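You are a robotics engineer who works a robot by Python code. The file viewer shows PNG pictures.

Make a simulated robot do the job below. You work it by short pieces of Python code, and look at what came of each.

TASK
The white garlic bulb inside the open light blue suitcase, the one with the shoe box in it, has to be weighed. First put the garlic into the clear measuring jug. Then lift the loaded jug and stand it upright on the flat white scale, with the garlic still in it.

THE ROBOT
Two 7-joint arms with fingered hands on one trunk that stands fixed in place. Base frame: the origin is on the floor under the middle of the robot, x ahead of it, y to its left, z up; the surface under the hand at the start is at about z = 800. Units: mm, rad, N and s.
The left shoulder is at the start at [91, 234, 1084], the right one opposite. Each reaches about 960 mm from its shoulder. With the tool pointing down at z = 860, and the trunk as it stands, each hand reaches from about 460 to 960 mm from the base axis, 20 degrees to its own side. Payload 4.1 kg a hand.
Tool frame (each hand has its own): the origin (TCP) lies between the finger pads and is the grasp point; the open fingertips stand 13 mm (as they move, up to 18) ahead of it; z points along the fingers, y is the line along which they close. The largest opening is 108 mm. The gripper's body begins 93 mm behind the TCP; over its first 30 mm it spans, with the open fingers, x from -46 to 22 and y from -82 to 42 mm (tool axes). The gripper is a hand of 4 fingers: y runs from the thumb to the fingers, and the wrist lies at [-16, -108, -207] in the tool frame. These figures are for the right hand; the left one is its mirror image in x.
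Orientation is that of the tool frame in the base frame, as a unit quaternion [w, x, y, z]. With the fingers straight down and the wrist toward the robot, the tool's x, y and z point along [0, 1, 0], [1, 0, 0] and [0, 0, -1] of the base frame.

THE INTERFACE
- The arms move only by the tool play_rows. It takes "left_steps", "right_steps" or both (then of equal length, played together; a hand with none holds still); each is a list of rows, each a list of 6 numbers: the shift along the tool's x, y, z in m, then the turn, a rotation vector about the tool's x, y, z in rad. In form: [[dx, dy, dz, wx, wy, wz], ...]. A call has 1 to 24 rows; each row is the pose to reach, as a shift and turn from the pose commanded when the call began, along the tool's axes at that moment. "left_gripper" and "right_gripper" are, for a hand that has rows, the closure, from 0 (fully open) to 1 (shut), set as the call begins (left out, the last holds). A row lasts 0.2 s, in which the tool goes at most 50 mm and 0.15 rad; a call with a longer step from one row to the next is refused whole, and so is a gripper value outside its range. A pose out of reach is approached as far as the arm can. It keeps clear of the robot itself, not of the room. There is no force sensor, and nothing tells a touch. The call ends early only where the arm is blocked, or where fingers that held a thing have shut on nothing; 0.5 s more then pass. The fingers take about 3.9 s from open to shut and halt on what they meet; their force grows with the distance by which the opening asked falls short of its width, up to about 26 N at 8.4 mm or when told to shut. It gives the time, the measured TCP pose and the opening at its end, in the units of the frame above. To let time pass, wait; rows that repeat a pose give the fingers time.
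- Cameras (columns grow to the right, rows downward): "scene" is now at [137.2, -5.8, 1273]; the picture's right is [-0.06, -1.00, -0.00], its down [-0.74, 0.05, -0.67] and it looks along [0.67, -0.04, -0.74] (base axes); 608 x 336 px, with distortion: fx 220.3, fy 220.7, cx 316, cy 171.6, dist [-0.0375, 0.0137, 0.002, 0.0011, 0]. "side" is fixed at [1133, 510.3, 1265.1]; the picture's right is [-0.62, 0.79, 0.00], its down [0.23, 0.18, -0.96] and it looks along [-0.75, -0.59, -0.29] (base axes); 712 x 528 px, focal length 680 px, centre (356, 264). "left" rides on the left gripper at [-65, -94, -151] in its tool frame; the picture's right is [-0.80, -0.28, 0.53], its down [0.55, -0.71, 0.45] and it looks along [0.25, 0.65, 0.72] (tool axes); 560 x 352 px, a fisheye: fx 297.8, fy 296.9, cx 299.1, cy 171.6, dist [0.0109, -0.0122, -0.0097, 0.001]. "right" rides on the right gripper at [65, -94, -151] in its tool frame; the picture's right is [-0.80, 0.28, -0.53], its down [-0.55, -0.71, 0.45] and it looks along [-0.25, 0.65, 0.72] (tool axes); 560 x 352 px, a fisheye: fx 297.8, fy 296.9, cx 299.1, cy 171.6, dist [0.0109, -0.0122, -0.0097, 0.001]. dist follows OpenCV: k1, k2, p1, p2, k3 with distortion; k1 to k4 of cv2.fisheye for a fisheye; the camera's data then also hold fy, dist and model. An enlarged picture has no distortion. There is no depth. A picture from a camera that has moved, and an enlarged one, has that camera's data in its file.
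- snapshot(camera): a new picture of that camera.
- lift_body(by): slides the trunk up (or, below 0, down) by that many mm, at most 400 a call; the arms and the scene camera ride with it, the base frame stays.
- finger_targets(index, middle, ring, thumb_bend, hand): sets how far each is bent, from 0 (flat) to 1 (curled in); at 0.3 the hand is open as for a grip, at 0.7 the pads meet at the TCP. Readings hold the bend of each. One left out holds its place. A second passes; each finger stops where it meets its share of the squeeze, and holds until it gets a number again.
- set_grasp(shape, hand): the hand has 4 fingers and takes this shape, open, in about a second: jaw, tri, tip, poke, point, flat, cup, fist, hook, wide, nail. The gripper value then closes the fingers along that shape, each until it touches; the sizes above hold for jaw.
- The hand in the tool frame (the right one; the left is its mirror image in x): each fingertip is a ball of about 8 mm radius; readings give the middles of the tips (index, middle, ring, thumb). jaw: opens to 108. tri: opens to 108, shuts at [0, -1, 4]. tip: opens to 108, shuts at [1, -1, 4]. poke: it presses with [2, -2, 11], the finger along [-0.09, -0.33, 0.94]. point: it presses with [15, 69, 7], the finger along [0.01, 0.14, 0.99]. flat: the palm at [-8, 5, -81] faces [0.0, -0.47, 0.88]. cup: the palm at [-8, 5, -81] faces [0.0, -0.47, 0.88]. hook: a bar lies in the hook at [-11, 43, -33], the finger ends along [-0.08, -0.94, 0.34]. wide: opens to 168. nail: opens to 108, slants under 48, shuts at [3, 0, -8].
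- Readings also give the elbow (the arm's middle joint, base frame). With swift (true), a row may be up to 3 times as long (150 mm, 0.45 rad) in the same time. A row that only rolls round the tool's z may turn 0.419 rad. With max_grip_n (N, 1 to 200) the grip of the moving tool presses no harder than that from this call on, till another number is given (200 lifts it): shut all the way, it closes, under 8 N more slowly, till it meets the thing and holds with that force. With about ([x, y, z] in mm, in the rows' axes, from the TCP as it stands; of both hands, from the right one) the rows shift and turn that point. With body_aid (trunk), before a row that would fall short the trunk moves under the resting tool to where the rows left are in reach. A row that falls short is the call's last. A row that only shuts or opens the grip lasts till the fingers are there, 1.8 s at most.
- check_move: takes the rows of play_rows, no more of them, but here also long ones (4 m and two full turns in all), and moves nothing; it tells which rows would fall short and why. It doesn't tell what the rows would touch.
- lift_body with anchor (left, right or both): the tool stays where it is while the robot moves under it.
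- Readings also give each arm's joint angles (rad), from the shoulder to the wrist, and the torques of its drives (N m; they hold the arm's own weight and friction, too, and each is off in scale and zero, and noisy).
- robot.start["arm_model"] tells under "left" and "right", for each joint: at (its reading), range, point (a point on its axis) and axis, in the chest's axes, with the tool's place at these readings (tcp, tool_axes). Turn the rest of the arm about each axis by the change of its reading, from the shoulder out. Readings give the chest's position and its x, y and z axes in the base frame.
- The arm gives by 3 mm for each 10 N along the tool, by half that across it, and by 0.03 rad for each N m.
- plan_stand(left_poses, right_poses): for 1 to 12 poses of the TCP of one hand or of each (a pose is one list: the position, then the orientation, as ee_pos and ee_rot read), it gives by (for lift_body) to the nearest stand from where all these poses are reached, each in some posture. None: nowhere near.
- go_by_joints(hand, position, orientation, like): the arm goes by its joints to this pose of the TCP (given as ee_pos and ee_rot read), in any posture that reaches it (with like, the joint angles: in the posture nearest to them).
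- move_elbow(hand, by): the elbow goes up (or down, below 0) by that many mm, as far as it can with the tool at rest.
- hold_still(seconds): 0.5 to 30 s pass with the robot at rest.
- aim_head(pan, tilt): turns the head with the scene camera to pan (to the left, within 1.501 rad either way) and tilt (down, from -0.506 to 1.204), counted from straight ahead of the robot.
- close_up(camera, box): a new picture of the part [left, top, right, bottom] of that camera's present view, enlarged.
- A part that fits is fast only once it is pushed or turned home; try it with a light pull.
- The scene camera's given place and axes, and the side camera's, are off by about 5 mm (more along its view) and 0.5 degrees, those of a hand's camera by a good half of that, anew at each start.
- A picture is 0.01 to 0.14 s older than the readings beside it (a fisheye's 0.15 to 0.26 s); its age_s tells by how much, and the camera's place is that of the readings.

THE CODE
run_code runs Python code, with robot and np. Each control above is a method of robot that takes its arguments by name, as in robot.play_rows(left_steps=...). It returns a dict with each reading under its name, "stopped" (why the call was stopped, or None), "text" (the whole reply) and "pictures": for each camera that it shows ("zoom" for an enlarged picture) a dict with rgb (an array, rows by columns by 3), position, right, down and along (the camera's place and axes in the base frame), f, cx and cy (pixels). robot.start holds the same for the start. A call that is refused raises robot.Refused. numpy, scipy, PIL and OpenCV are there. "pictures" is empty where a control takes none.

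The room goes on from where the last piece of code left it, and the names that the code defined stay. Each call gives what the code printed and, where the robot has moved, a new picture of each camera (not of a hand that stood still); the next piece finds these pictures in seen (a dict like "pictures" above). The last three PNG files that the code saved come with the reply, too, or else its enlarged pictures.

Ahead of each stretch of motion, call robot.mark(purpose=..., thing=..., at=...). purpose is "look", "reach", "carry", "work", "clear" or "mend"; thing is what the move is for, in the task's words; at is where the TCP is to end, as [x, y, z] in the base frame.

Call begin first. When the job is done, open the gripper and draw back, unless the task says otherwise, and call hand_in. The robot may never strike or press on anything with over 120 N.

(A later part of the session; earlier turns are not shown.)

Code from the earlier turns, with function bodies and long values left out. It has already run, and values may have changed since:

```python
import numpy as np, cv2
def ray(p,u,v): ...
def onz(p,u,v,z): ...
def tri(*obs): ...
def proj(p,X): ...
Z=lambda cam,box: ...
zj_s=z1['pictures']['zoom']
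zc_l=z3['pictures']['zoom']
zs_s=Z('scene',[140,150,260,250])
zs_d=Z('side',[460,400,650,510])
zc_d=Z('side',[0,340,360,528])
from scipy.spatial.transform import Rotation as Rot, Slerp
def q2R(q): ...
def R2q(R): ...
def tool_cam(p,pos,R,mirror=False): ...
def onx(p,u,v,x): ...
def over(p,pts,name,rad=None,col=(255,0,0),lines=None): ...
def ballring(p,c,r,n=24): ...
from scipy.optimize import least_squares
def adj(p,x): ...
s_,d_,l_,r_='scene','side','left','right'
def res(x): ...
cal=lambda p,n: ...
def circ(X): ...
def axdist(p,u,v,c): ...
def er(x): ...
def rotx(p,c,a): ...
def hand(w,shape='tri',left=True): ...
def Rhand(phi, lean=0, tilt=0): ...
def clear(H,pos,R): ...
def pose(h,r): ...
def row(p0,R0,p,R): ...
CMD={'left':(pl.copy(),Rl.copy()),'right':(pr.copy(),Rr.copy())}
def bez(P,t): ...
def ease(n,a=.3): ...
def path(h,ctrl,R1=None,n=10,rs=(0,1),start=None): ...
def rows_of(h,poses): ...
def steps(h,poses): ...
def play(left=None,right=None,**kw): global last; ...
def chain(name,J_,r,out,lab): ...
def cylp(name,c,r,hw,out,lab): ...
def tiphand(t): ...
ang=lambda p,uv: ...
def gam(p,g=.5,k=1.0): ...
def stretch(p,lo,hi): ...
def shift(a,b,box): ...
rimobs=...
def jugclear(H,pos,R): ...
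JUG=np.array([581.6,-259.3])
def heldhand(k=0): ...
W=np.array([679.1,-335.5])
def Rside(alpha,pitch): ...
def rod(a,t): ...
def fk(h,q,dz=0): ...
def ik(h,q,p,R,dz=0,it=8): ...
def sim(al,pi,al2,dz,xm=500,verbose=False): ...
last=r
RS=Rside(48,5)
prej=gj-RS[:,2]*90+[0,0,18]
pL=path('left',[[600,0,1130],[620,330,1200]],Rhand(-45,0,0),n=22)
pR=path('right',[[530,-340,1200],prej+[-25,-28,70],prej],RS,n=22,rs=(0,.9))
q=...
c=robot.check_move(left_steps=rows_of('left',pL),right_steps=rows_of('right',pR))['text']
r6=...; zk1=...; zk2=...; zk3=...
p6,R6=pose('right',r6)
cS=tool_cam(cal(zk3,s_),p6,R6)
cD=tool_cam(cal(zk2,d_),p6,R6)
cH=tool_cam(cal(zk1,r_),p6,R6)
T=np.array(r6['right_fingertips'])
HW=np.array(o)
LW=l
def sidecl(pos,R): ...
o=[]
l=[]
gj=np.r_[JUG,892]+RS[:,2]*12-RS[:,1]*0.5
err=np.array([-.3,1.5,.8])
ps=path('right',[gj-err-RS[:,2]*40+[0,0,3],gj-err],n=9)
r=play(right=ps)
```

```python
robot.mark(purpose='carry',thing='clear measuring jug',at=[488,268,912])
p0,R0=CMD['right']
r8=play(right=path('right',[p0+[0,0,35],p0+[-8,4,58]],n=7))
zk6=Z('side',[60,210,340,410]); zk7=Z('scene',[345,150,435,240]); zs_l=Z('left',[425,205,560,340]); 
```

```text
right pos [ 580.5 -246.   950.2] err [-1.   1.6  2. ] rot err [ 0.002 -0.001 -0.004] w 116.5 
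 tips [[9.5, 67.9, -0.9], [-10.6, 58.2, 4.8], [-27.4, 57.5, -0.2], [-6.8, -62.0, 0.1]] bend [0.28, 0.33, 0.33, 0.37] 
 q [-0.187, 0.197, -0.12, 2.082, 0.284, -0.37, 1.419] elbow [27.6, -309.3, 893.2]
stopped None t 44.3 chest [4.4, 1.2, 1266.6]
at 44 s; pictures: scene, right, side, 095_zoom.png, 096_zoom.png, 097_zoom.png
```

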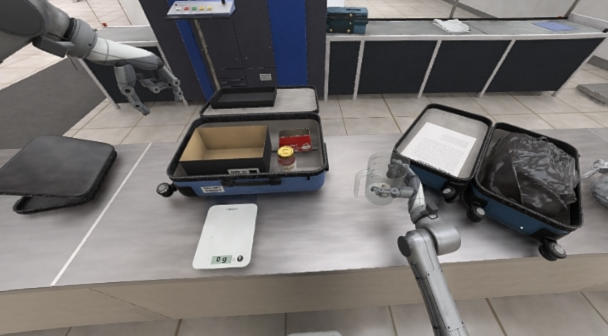

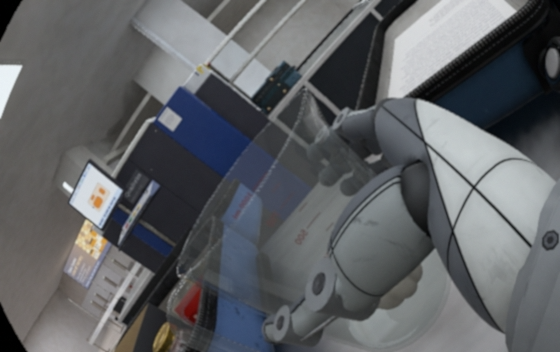

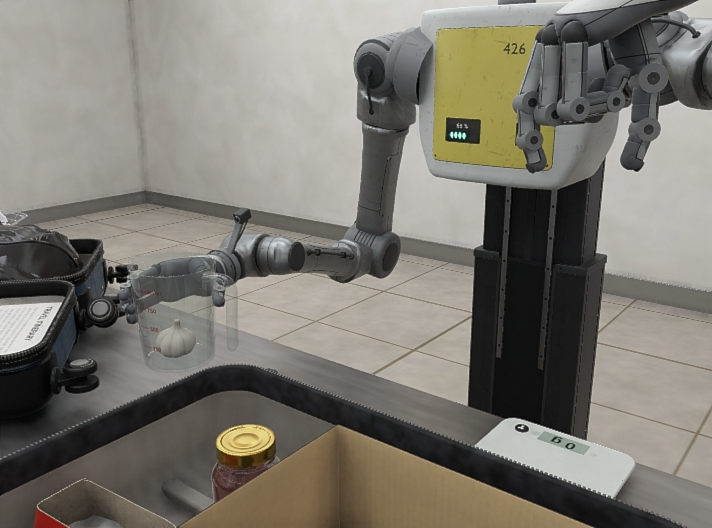

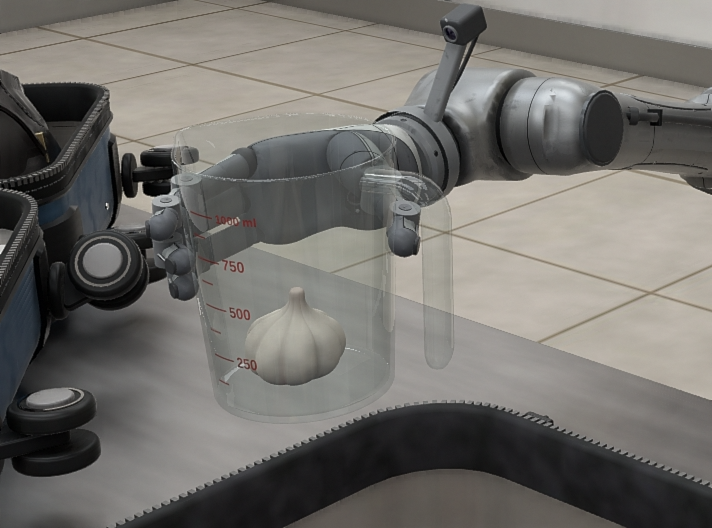

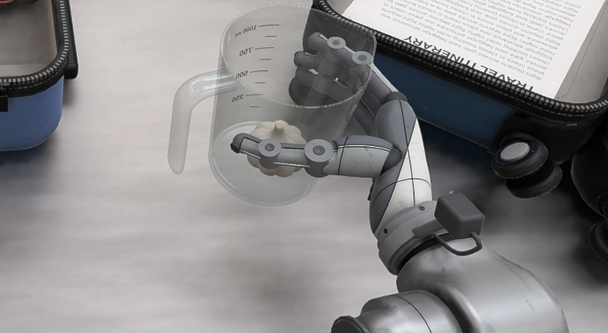

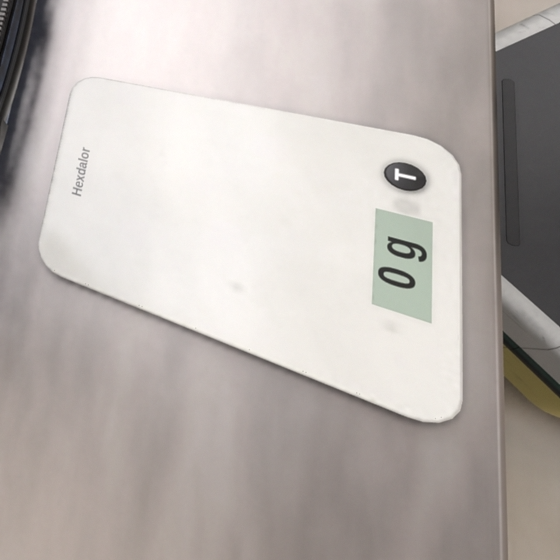

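```python
def fitjug(rims,bots,x0):
    def f(x):
        a=np.array([x[3],x[4],1]);a/=np.linalg.norm(a);out=[]
        for obs_,c,r in((rims,x[:3]+a*144,59.3),(bots,x[:3],x[5])):
            for p,pts in obs_:
                for uv in pts:
                    o,d=ray(p,*uv);X=o+d*((c-o)@a)/(d@a);e_=(X-c)*(1-r/np.linalg.norm(X-c));tn=np.cross(a,X-c);n=np.cross(d,tn);n/=np.linalg.norm(n);out.append(e_@n)
        return out+[(x[5]-49.3)*2]
    s=least_squares(f,list(x0)+[0,0,49.3],x_scale=[1,1,1,.01,.01,1]);print(s.x.round(3),np.round(s.fun,1));return s.x
x_0=fitjug([(cal(p,n),pts) for n,p,pts in rimobs],[(cal(zj_s,s_),[(209,245),(225,277),(280,297),(320,287)])],[582,-259,800])
x_1=fitjug([(cal(zk6,d_),[(172,160),(200,175),(260,180),(330,171),(380,155),(395,138),(370,120),(310,114)]),(cal(zk7,s_),[(222,45),(232,20),(270,6),(300,8),(238,83),(275,103),(310,107)])],
 [(cal(zk6,d_),[(214,398),(240,417),(285,423),(340,416),(380,398),(395,375)]),(cal(zk7,s_),[(208,158),(220,188),(245,203),(270,207),(300,197)])],[575,-250,858])
p8,R8=pose('right',r8)
print('T',tri((cal(zs_s,s_),363,247),(cal(zs_d,d_),232,160),(cal(zs_l,l_),405,175)),tri((cal(zs_s,s_),331,236),(cal(zs_d,d_),287,204),(cal(zs_l,l_),375,208)))
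for uv in[(78,75),(461,140),(462,440),(33,262)]: print(onz(cal(zs_l,l_),*uv,819.5).round(0))
```

```text
[ 580.9   -258.307  799.697    0.005   -0.01    49.195] [ 0.4 -1.3  0.   0.4  0.2 -0.5 -0.   0.4  0.4 -0.1  0.5 -0.5 -0.8  0.4
  0.2  0.2  1.  -0.1 -0.1 -0.2 -0.9 -0.5  0.5 -0.3  0.7 -0.5 -0.3 -0.2]
[ 574.345 -247.619  857.109    0.016    0.007   49.923] [ 1.4  0.3 -0.2 -1.2 -1.3 -1.1  0.6  0.9  0.1  1.  -0.9 -1.8  2.3  1.1
 -0.9  2.2 -0.3 -0.7 -0.7 -1.2 -1.  -0.5  2.4  1.8  0.9 -1.1  1.2]
T (array([393.2, 205.6, 821.7]), [0.5, 0.6, 0.7]) (array([404.9, 231.1, 819.4]), [0.4, 0.4, 0.5])
[585. 179. 820.]
[369. 174. 820.]
[369. 346. 820.]
[589. 344. 820.]
at 44 s; pictures: none, as the robot has not moved
```

```python
bt=R8.T@(np.array([574.6,-248.1,857.1])-p8)
ax=np.array([.013,.012,1]);ax/=np.linalg.norm(ax)
Rfix=Rot.from_rotvec(np.cross(ax,[0,0,1])).as_matrix();Rz=Rot.from_rotvec([0,0,np.radians(52)]).as_matrix()
RF=Rz@Rfix@CMD['right'][1]; pf=np.array([489,260,819.5])-Rz@Rfix@R8@bt
err=p8-CMD['right'][0]
e_=pf-err+[0,0,7]
ps=path('right',[[500,-200,955],[478,0,965],[e_[0],e_[1],975],e_+[0,0,35],e_],RF,n=24,rs=(0,.92))
print(pf,steps('right',ps))
q=np.array(last['right_joint angles'])
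for i,(p,R) in enumerate(ps):
    q=ik('right',q,p,R)
    if i%2: print((p+err+R@bt).round(0),q.round(2),fk('right',q)[2][[3,5]].round(0).tolist())
c=robot.check_move(right_steps=rows_of('right',ps))['text'];print(c)
if c.startswith('every'):
    robot.mark(purpose='carry',thing='clear measuring jug',at=pf.round(0).tolist())
    r9=play(right=ps)
    zm1=Z('side',[430,330,712,528]); zm2=Z('scene',[165,185,285,280]); zm3=Z('left',[425,190,560,340])
```

```text
[491.11285642 264.30005051 912.68731353] (np.float64(32.9), 0.059)
[ 567. -243.  858.] [-0.2   0.2  -0.14  2.09  0.29 -0.37  1.42] [[22.0, -313.0, 890.0], [356.0, -328.0, 951.0]]
[ 548. -223.  860.] [-0.24  0.22 -0.18  2.14  0.3  -0.36  1.41] [[7.0, -320.0, 894.0], [342.0, -319.0, 952.0]]
[ 527. -184.  863.] [-0.27  0.24 -0.26  2.19  0.3  -0.37  1.39] [[-5.0, -322.0, 897.0], [329.0, -296.0, 955.0]]
[ 509. -124.  866.] [-0.26  0.24 -0.37  2.21  0.3  -0.39  1.37] [[-4.0, -318.0, 896.0], [324.0, -258.0, 958.0]]
[498. -60. 869.] [-0.22  0.22 -0.48  2.21  0.29 -0.41  1.34] [[11.0, -309.0, 891.0], [330.0, -215.0, 960.0]]
[491.   5. 871.] [-0.16  0.19 -0.59  2.17  0.3  -0.44  1.32] [[36.0, -295.0, 886.0], [342.0, -169.0, 962.0]]
[488.  71. 872.] [-0.07  0.14 -0.68  2.1   0.32 -0.46  1.3 ] [[69.0, -277.0, 882.0], [360.0, -120.0, 962.0]]
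[486. 136. 871.] [ 0.04  0.1  -0.76  1.99  0.36 -0.45  1.29] [[109.0, -256.0, 883.0], [381.0, -68.0, 961.0]]
[487. 199. 866.] [ 0.16  0.05 -0.83  1.86  0.43 -0.42  1.27] [[153.0, -236.0, 889.0], [405.0, -17.0, 956.0]]
[488. 243. 856.] [ 0.24  0.01 -0.88  1.74  0.5  -0.36  1.24] [[183.0, -217.0, 897.0], [421.0, 22.0, 945.0]]
[489. 260. 836.] [ 0.25 -0.02 -0.9   1.65  0.51 -0.3   1.22] [[186.0, -206.0, 899.0], [422.0, 39.0, 925.0]]
[489. 260. 827.] [ 0.26 -0.01 -0.91  1.63  0.52 -0.27  1.21] [[187.0, -207.0, 899.0], [422.0, 39.0, 916.0]]
every row is in reach
right fingertips at the last pose, as now bent (base frame): [[559.0, 276.0, 928.0], [548.0, 279.0, 909.0], [549.0, 273.0, 892.0], [431.0, 253.0, 912.0]]
right pos [491.9 265.6 918.7] err [-0.2  2.9  1.1] rot err [-0.003  0.    -0.001] w 119.5 
 tips [[9.0, 67.1, 0.0], [-9.2, 55.8, 5.0], [-27.4, 56.5, 0.6], [-7.9, -63.6, -2.2]] bend [0.29, 0.34, 0.34, 0.37] 
 q [0.244, -0.016, -0.901, 1.639, 0.529, -0.283, 1.187] elbow [179.4, -201.9, 900.6]
stopped None t 49.6 chest [4.1, 1.7, 1265.9]
at 50 s; pictures: scene, right, side, 101_zoom.png, 102_zoom.png, 103_zoom.png
```

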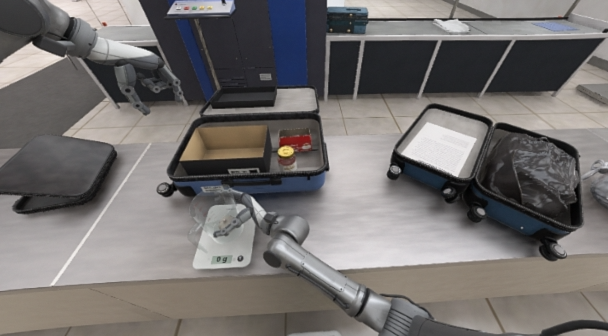

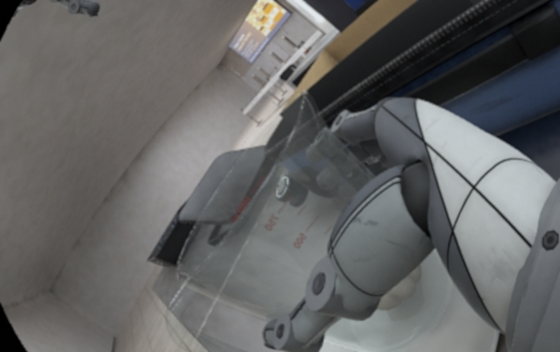

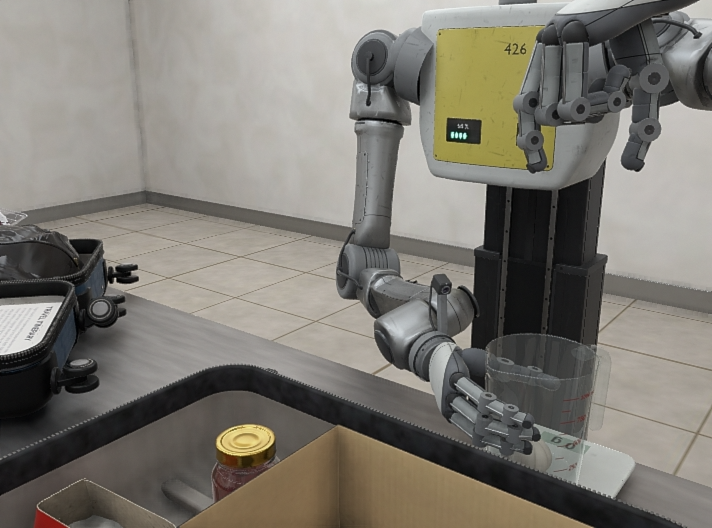

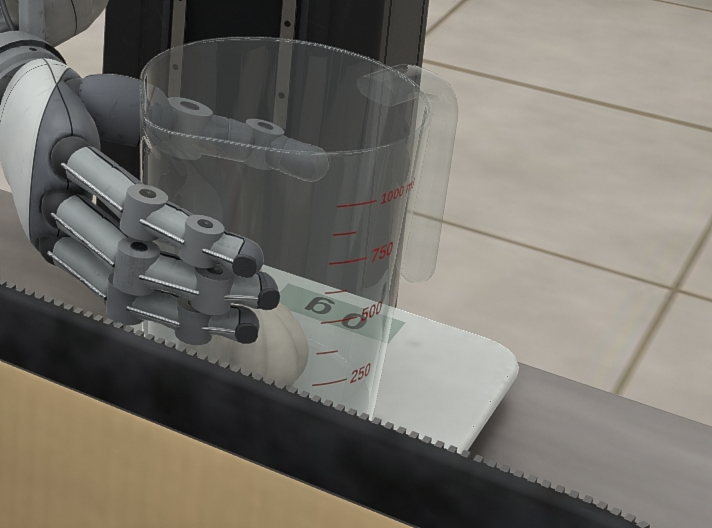

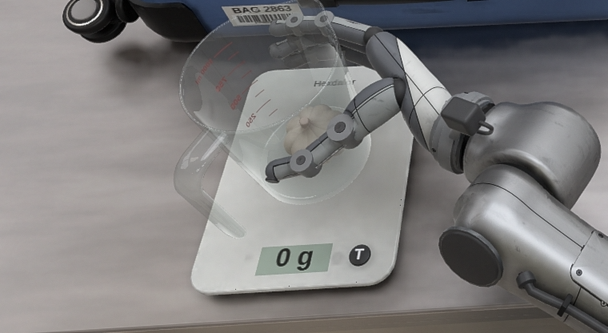

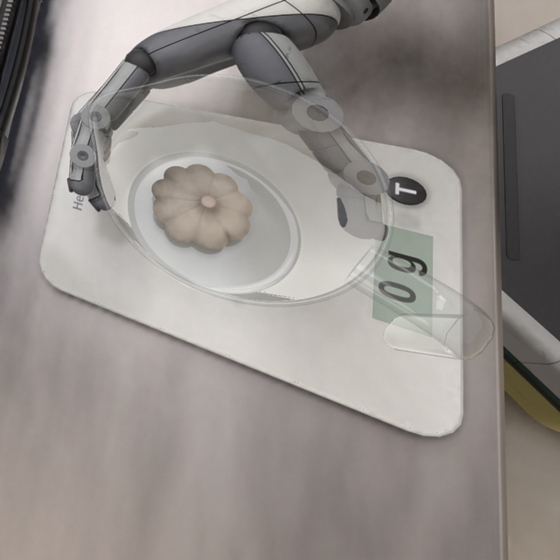

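```python
x_2=fitjug([(cal(zm1,d_),[(141,78),(180,46),(250,37),(330,46),(400,73),(430,110),(400,142),(330,154)]),(cal(zm2,s_),[(181,85),(190,55),(215,28),(192,120),(230,135),(280,122)]),(cal(zm3,l_),[(395,220),(375,265),(330,296),(280,305),(200,285),(130,240),(220,75)])],
 [(cal(zm2,s_),[(372,155),(360,182),(330,200),(295,205),(270,195)]),(cal(zm3,l_),[(301,240),(280,190),(230,158),(180,152),(130,200),(280,285)])],[489,260,826])
```

```text
[486.089 259.947 826.426   0.005   0.007  49.392] [ 0.2 -0.2 -0.2 -0.  -0.2 -0.4 -0.3 -0.1 -0.2  1.7  2.6  0.4  0.6 -1.4
  0.8 -0.1  0.   0.3 -1.4  0.1 -0.2  1.5  3.6  0.5 -0.3  0.9 -1.9 -1.1
 -0.8 -0.1 -1.2 -0.   0.2]
at 50 s; pictures: none, as the robot has not moved
```

```python
p0,R0=CMD['right']
r=play(right=path('right',[p0+[0,0,-7.3]],n=3))
zm4=Z('scene',[165,185,285,280])
```

```text
right pos [492.7 265.3 911.2] err [0.6 2.6 0.9] rot err [-0.003  0.002  0.001] w 119.5 
 tips [[9.0, 67.1, 0.0], [-9.2, 55.8, 5.0], [-27.4, 56.5, 0.6], [-7.9, -63.6, -2.2]] bend [0.29, 0.34, 0.34, 0.37] 
 q [0.25, -0.009, -0.909, 1.62, 0.541, -0.258, 1.18] elbow [181.4, -206.3, 901.1]
stopped None t 50.7 chest [4.0, 1.5, 1266.0]
at 51 s; pictures: scene, right, side, 106_zoom.png
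```

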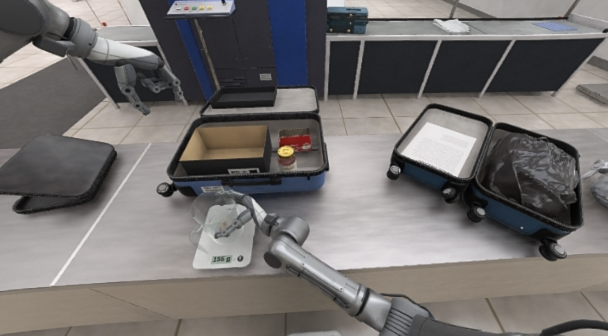

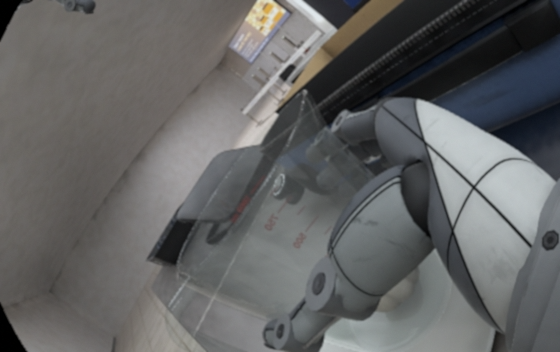

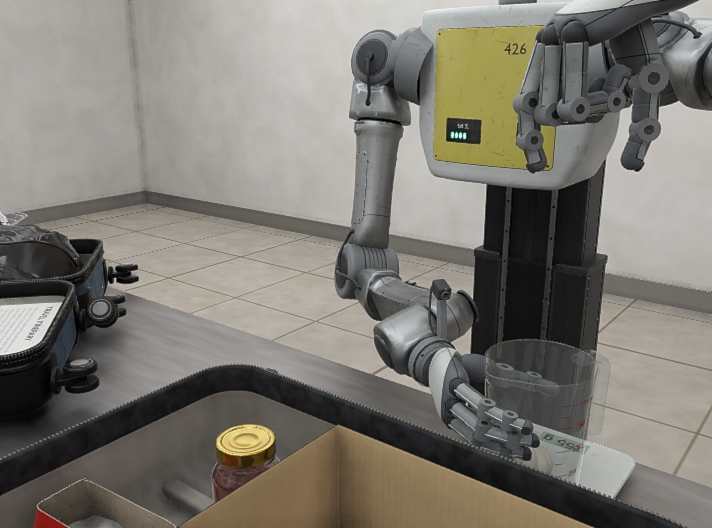

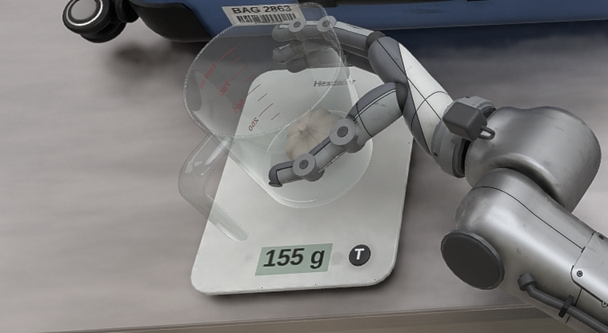

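```python
print('case handle',onz(cal(zc_l,l_),145,454,890),onz(cal(zc_l,l_),0,520,890))
p0,R0=CMD['right']
ps=path('right',[p0+[4,-70,3],p0+[2,-120,25],p0+[-5,-190,110]],n=12)
c=robot.check_move(right_steps=rows_of('right',ps))['text'];print(c)
robot.mark(purpose='clear',thing='clear measuring jug',at=ps[-1][0].round(0).tolist())
r=play(right=[CMD['right']],right_gripper=0.13)
if r['right_grip_width']>138 and c.startswith('every'):
    r=play(right=ps)
zm5=Z('side',[430,310,712,528]); zm6=Z('scene',[165,185,285,280]); zm7=Z('left',[425,190,560,340])
```

```text
case handle [615.46491511 124.20727161 890.        ] [616.36888238 219.24823316 890.        ]
every row is in reach
right fingertips at the last pose, as now bent (base frame): [[552.0, 87.0, 1031.0], [541.0, 89.0, 1013.0], [542.0, 84.0, 995.0], [424.0, 61.0, 1014.0]]
right pos [492.6 265.3 911. ] err [0.5 2.6 0.7] rot err [-0.003  0.    -0.001] w 146.3 
 tips [[8.9, 81.1, -8.4], [-10.0, 81.4, -7.5], [-26.8, 81.4, -11.9], [-9.3, -82.7, -9.0]] bend [0.2, 0.2, 0.19, 0.0] 
 q [0.248, -0.01, -0.908, 1.62, 0.541, -0.26, 1.18] elbow [183.5, -207.0, 897.0]
stopped None t 52.8 chest [3.9, 1.5, 1266.0]
right pos [ 487.2   74.7 1022.2] err [0.1 2.  1.9] rot err [-0.003  0.002  0.001] w 145.4 
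 tips [[8.9, 81.1, -8.4], [-10.0, 81.4, -7.5], [-26.8, 81.4, -11.9], [-10.4, -81.2, -6.9]] bend [0.2, 0.2, 0.19, 0.05] 
 q [0.229, 0.463, -0.773, 2.187, 0.632, -0.442, 1.429] elbow [183.0, -387.7, 925.3]
stopped None t 55.7 chest [3.9, 1.7, 1264.9]
at 56 s; pictures: scene, right, side, 111_zoom.png, 112_zoom.png, 113_zoom.png
```

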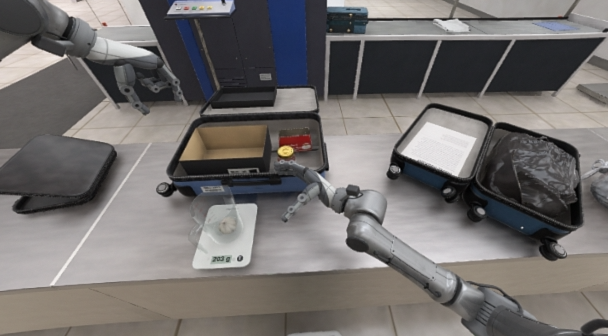

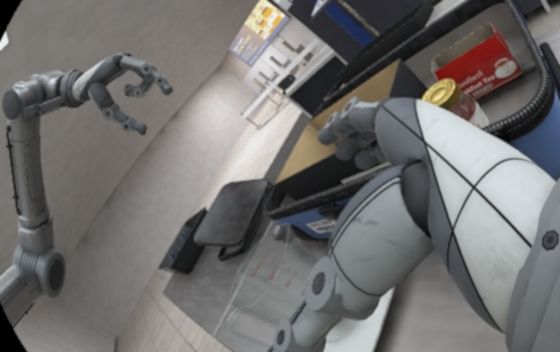

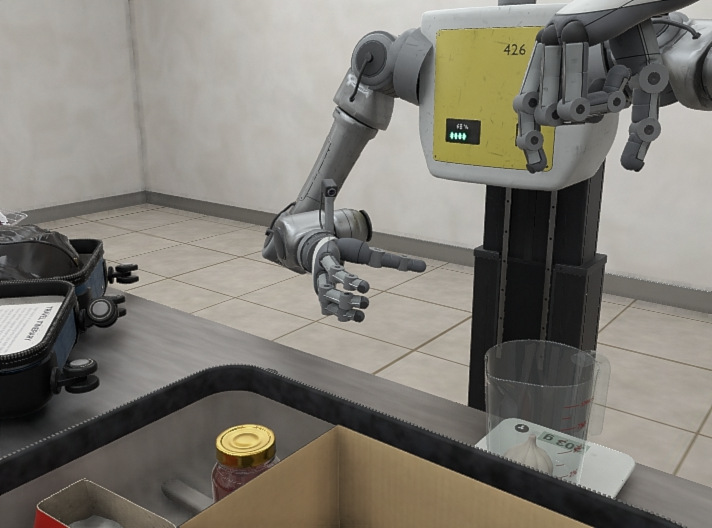

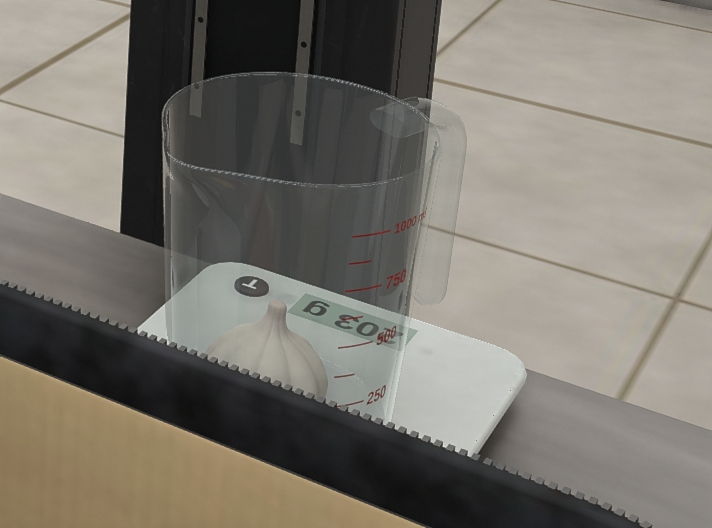

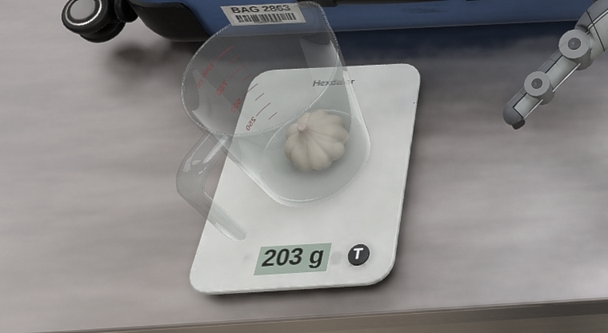

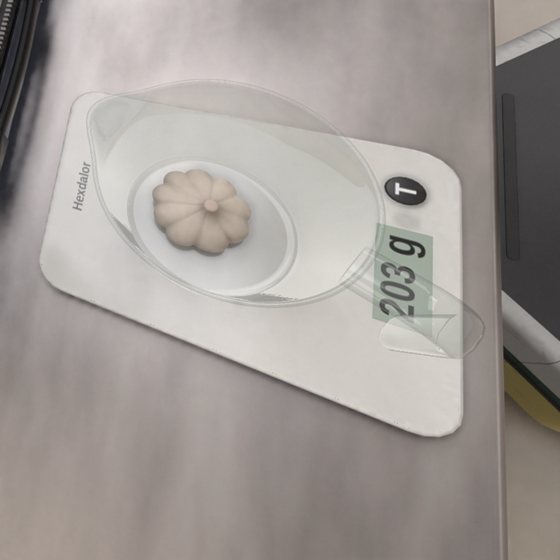

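```python
zc_d3=Z('side',[0,340,360,528])
print(shift(zc_d,zc_d3,(425,330,545,405)),shift(zc_d,zc_d3,(65,420,200,500)),shift(zc_d,zc_d3,(620,310,695,370)),shift(zc_d,zc_d3,(310,420,400,490)),shift(zc_d,zc_d3,(165,65,240,135)),shift(zc_d,zc_d3,(100,185,200,265)))
```

```text
(0, 0, 0.99) (0, 0, 1.0) (0, 0, 1.0) (0, 0, 0.98) (0, 0, 1.0) (0, 0, 1.0)
at 56 s; pictures: 115_zoom.png
```

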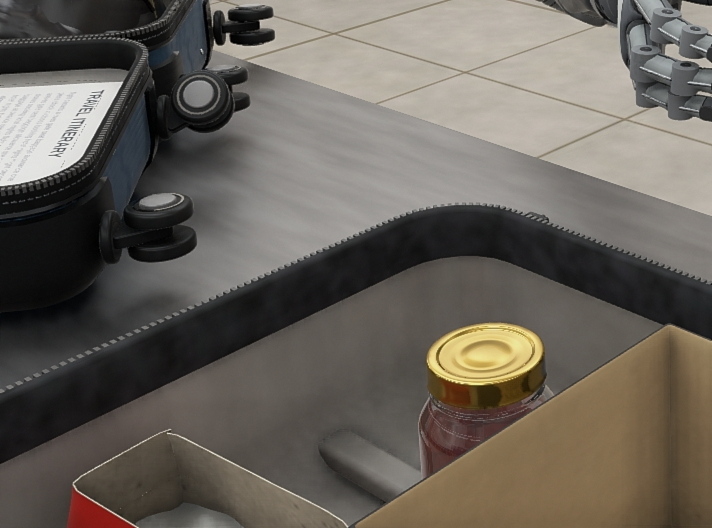

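Request:
hand_in()

```text
Handed in.
```

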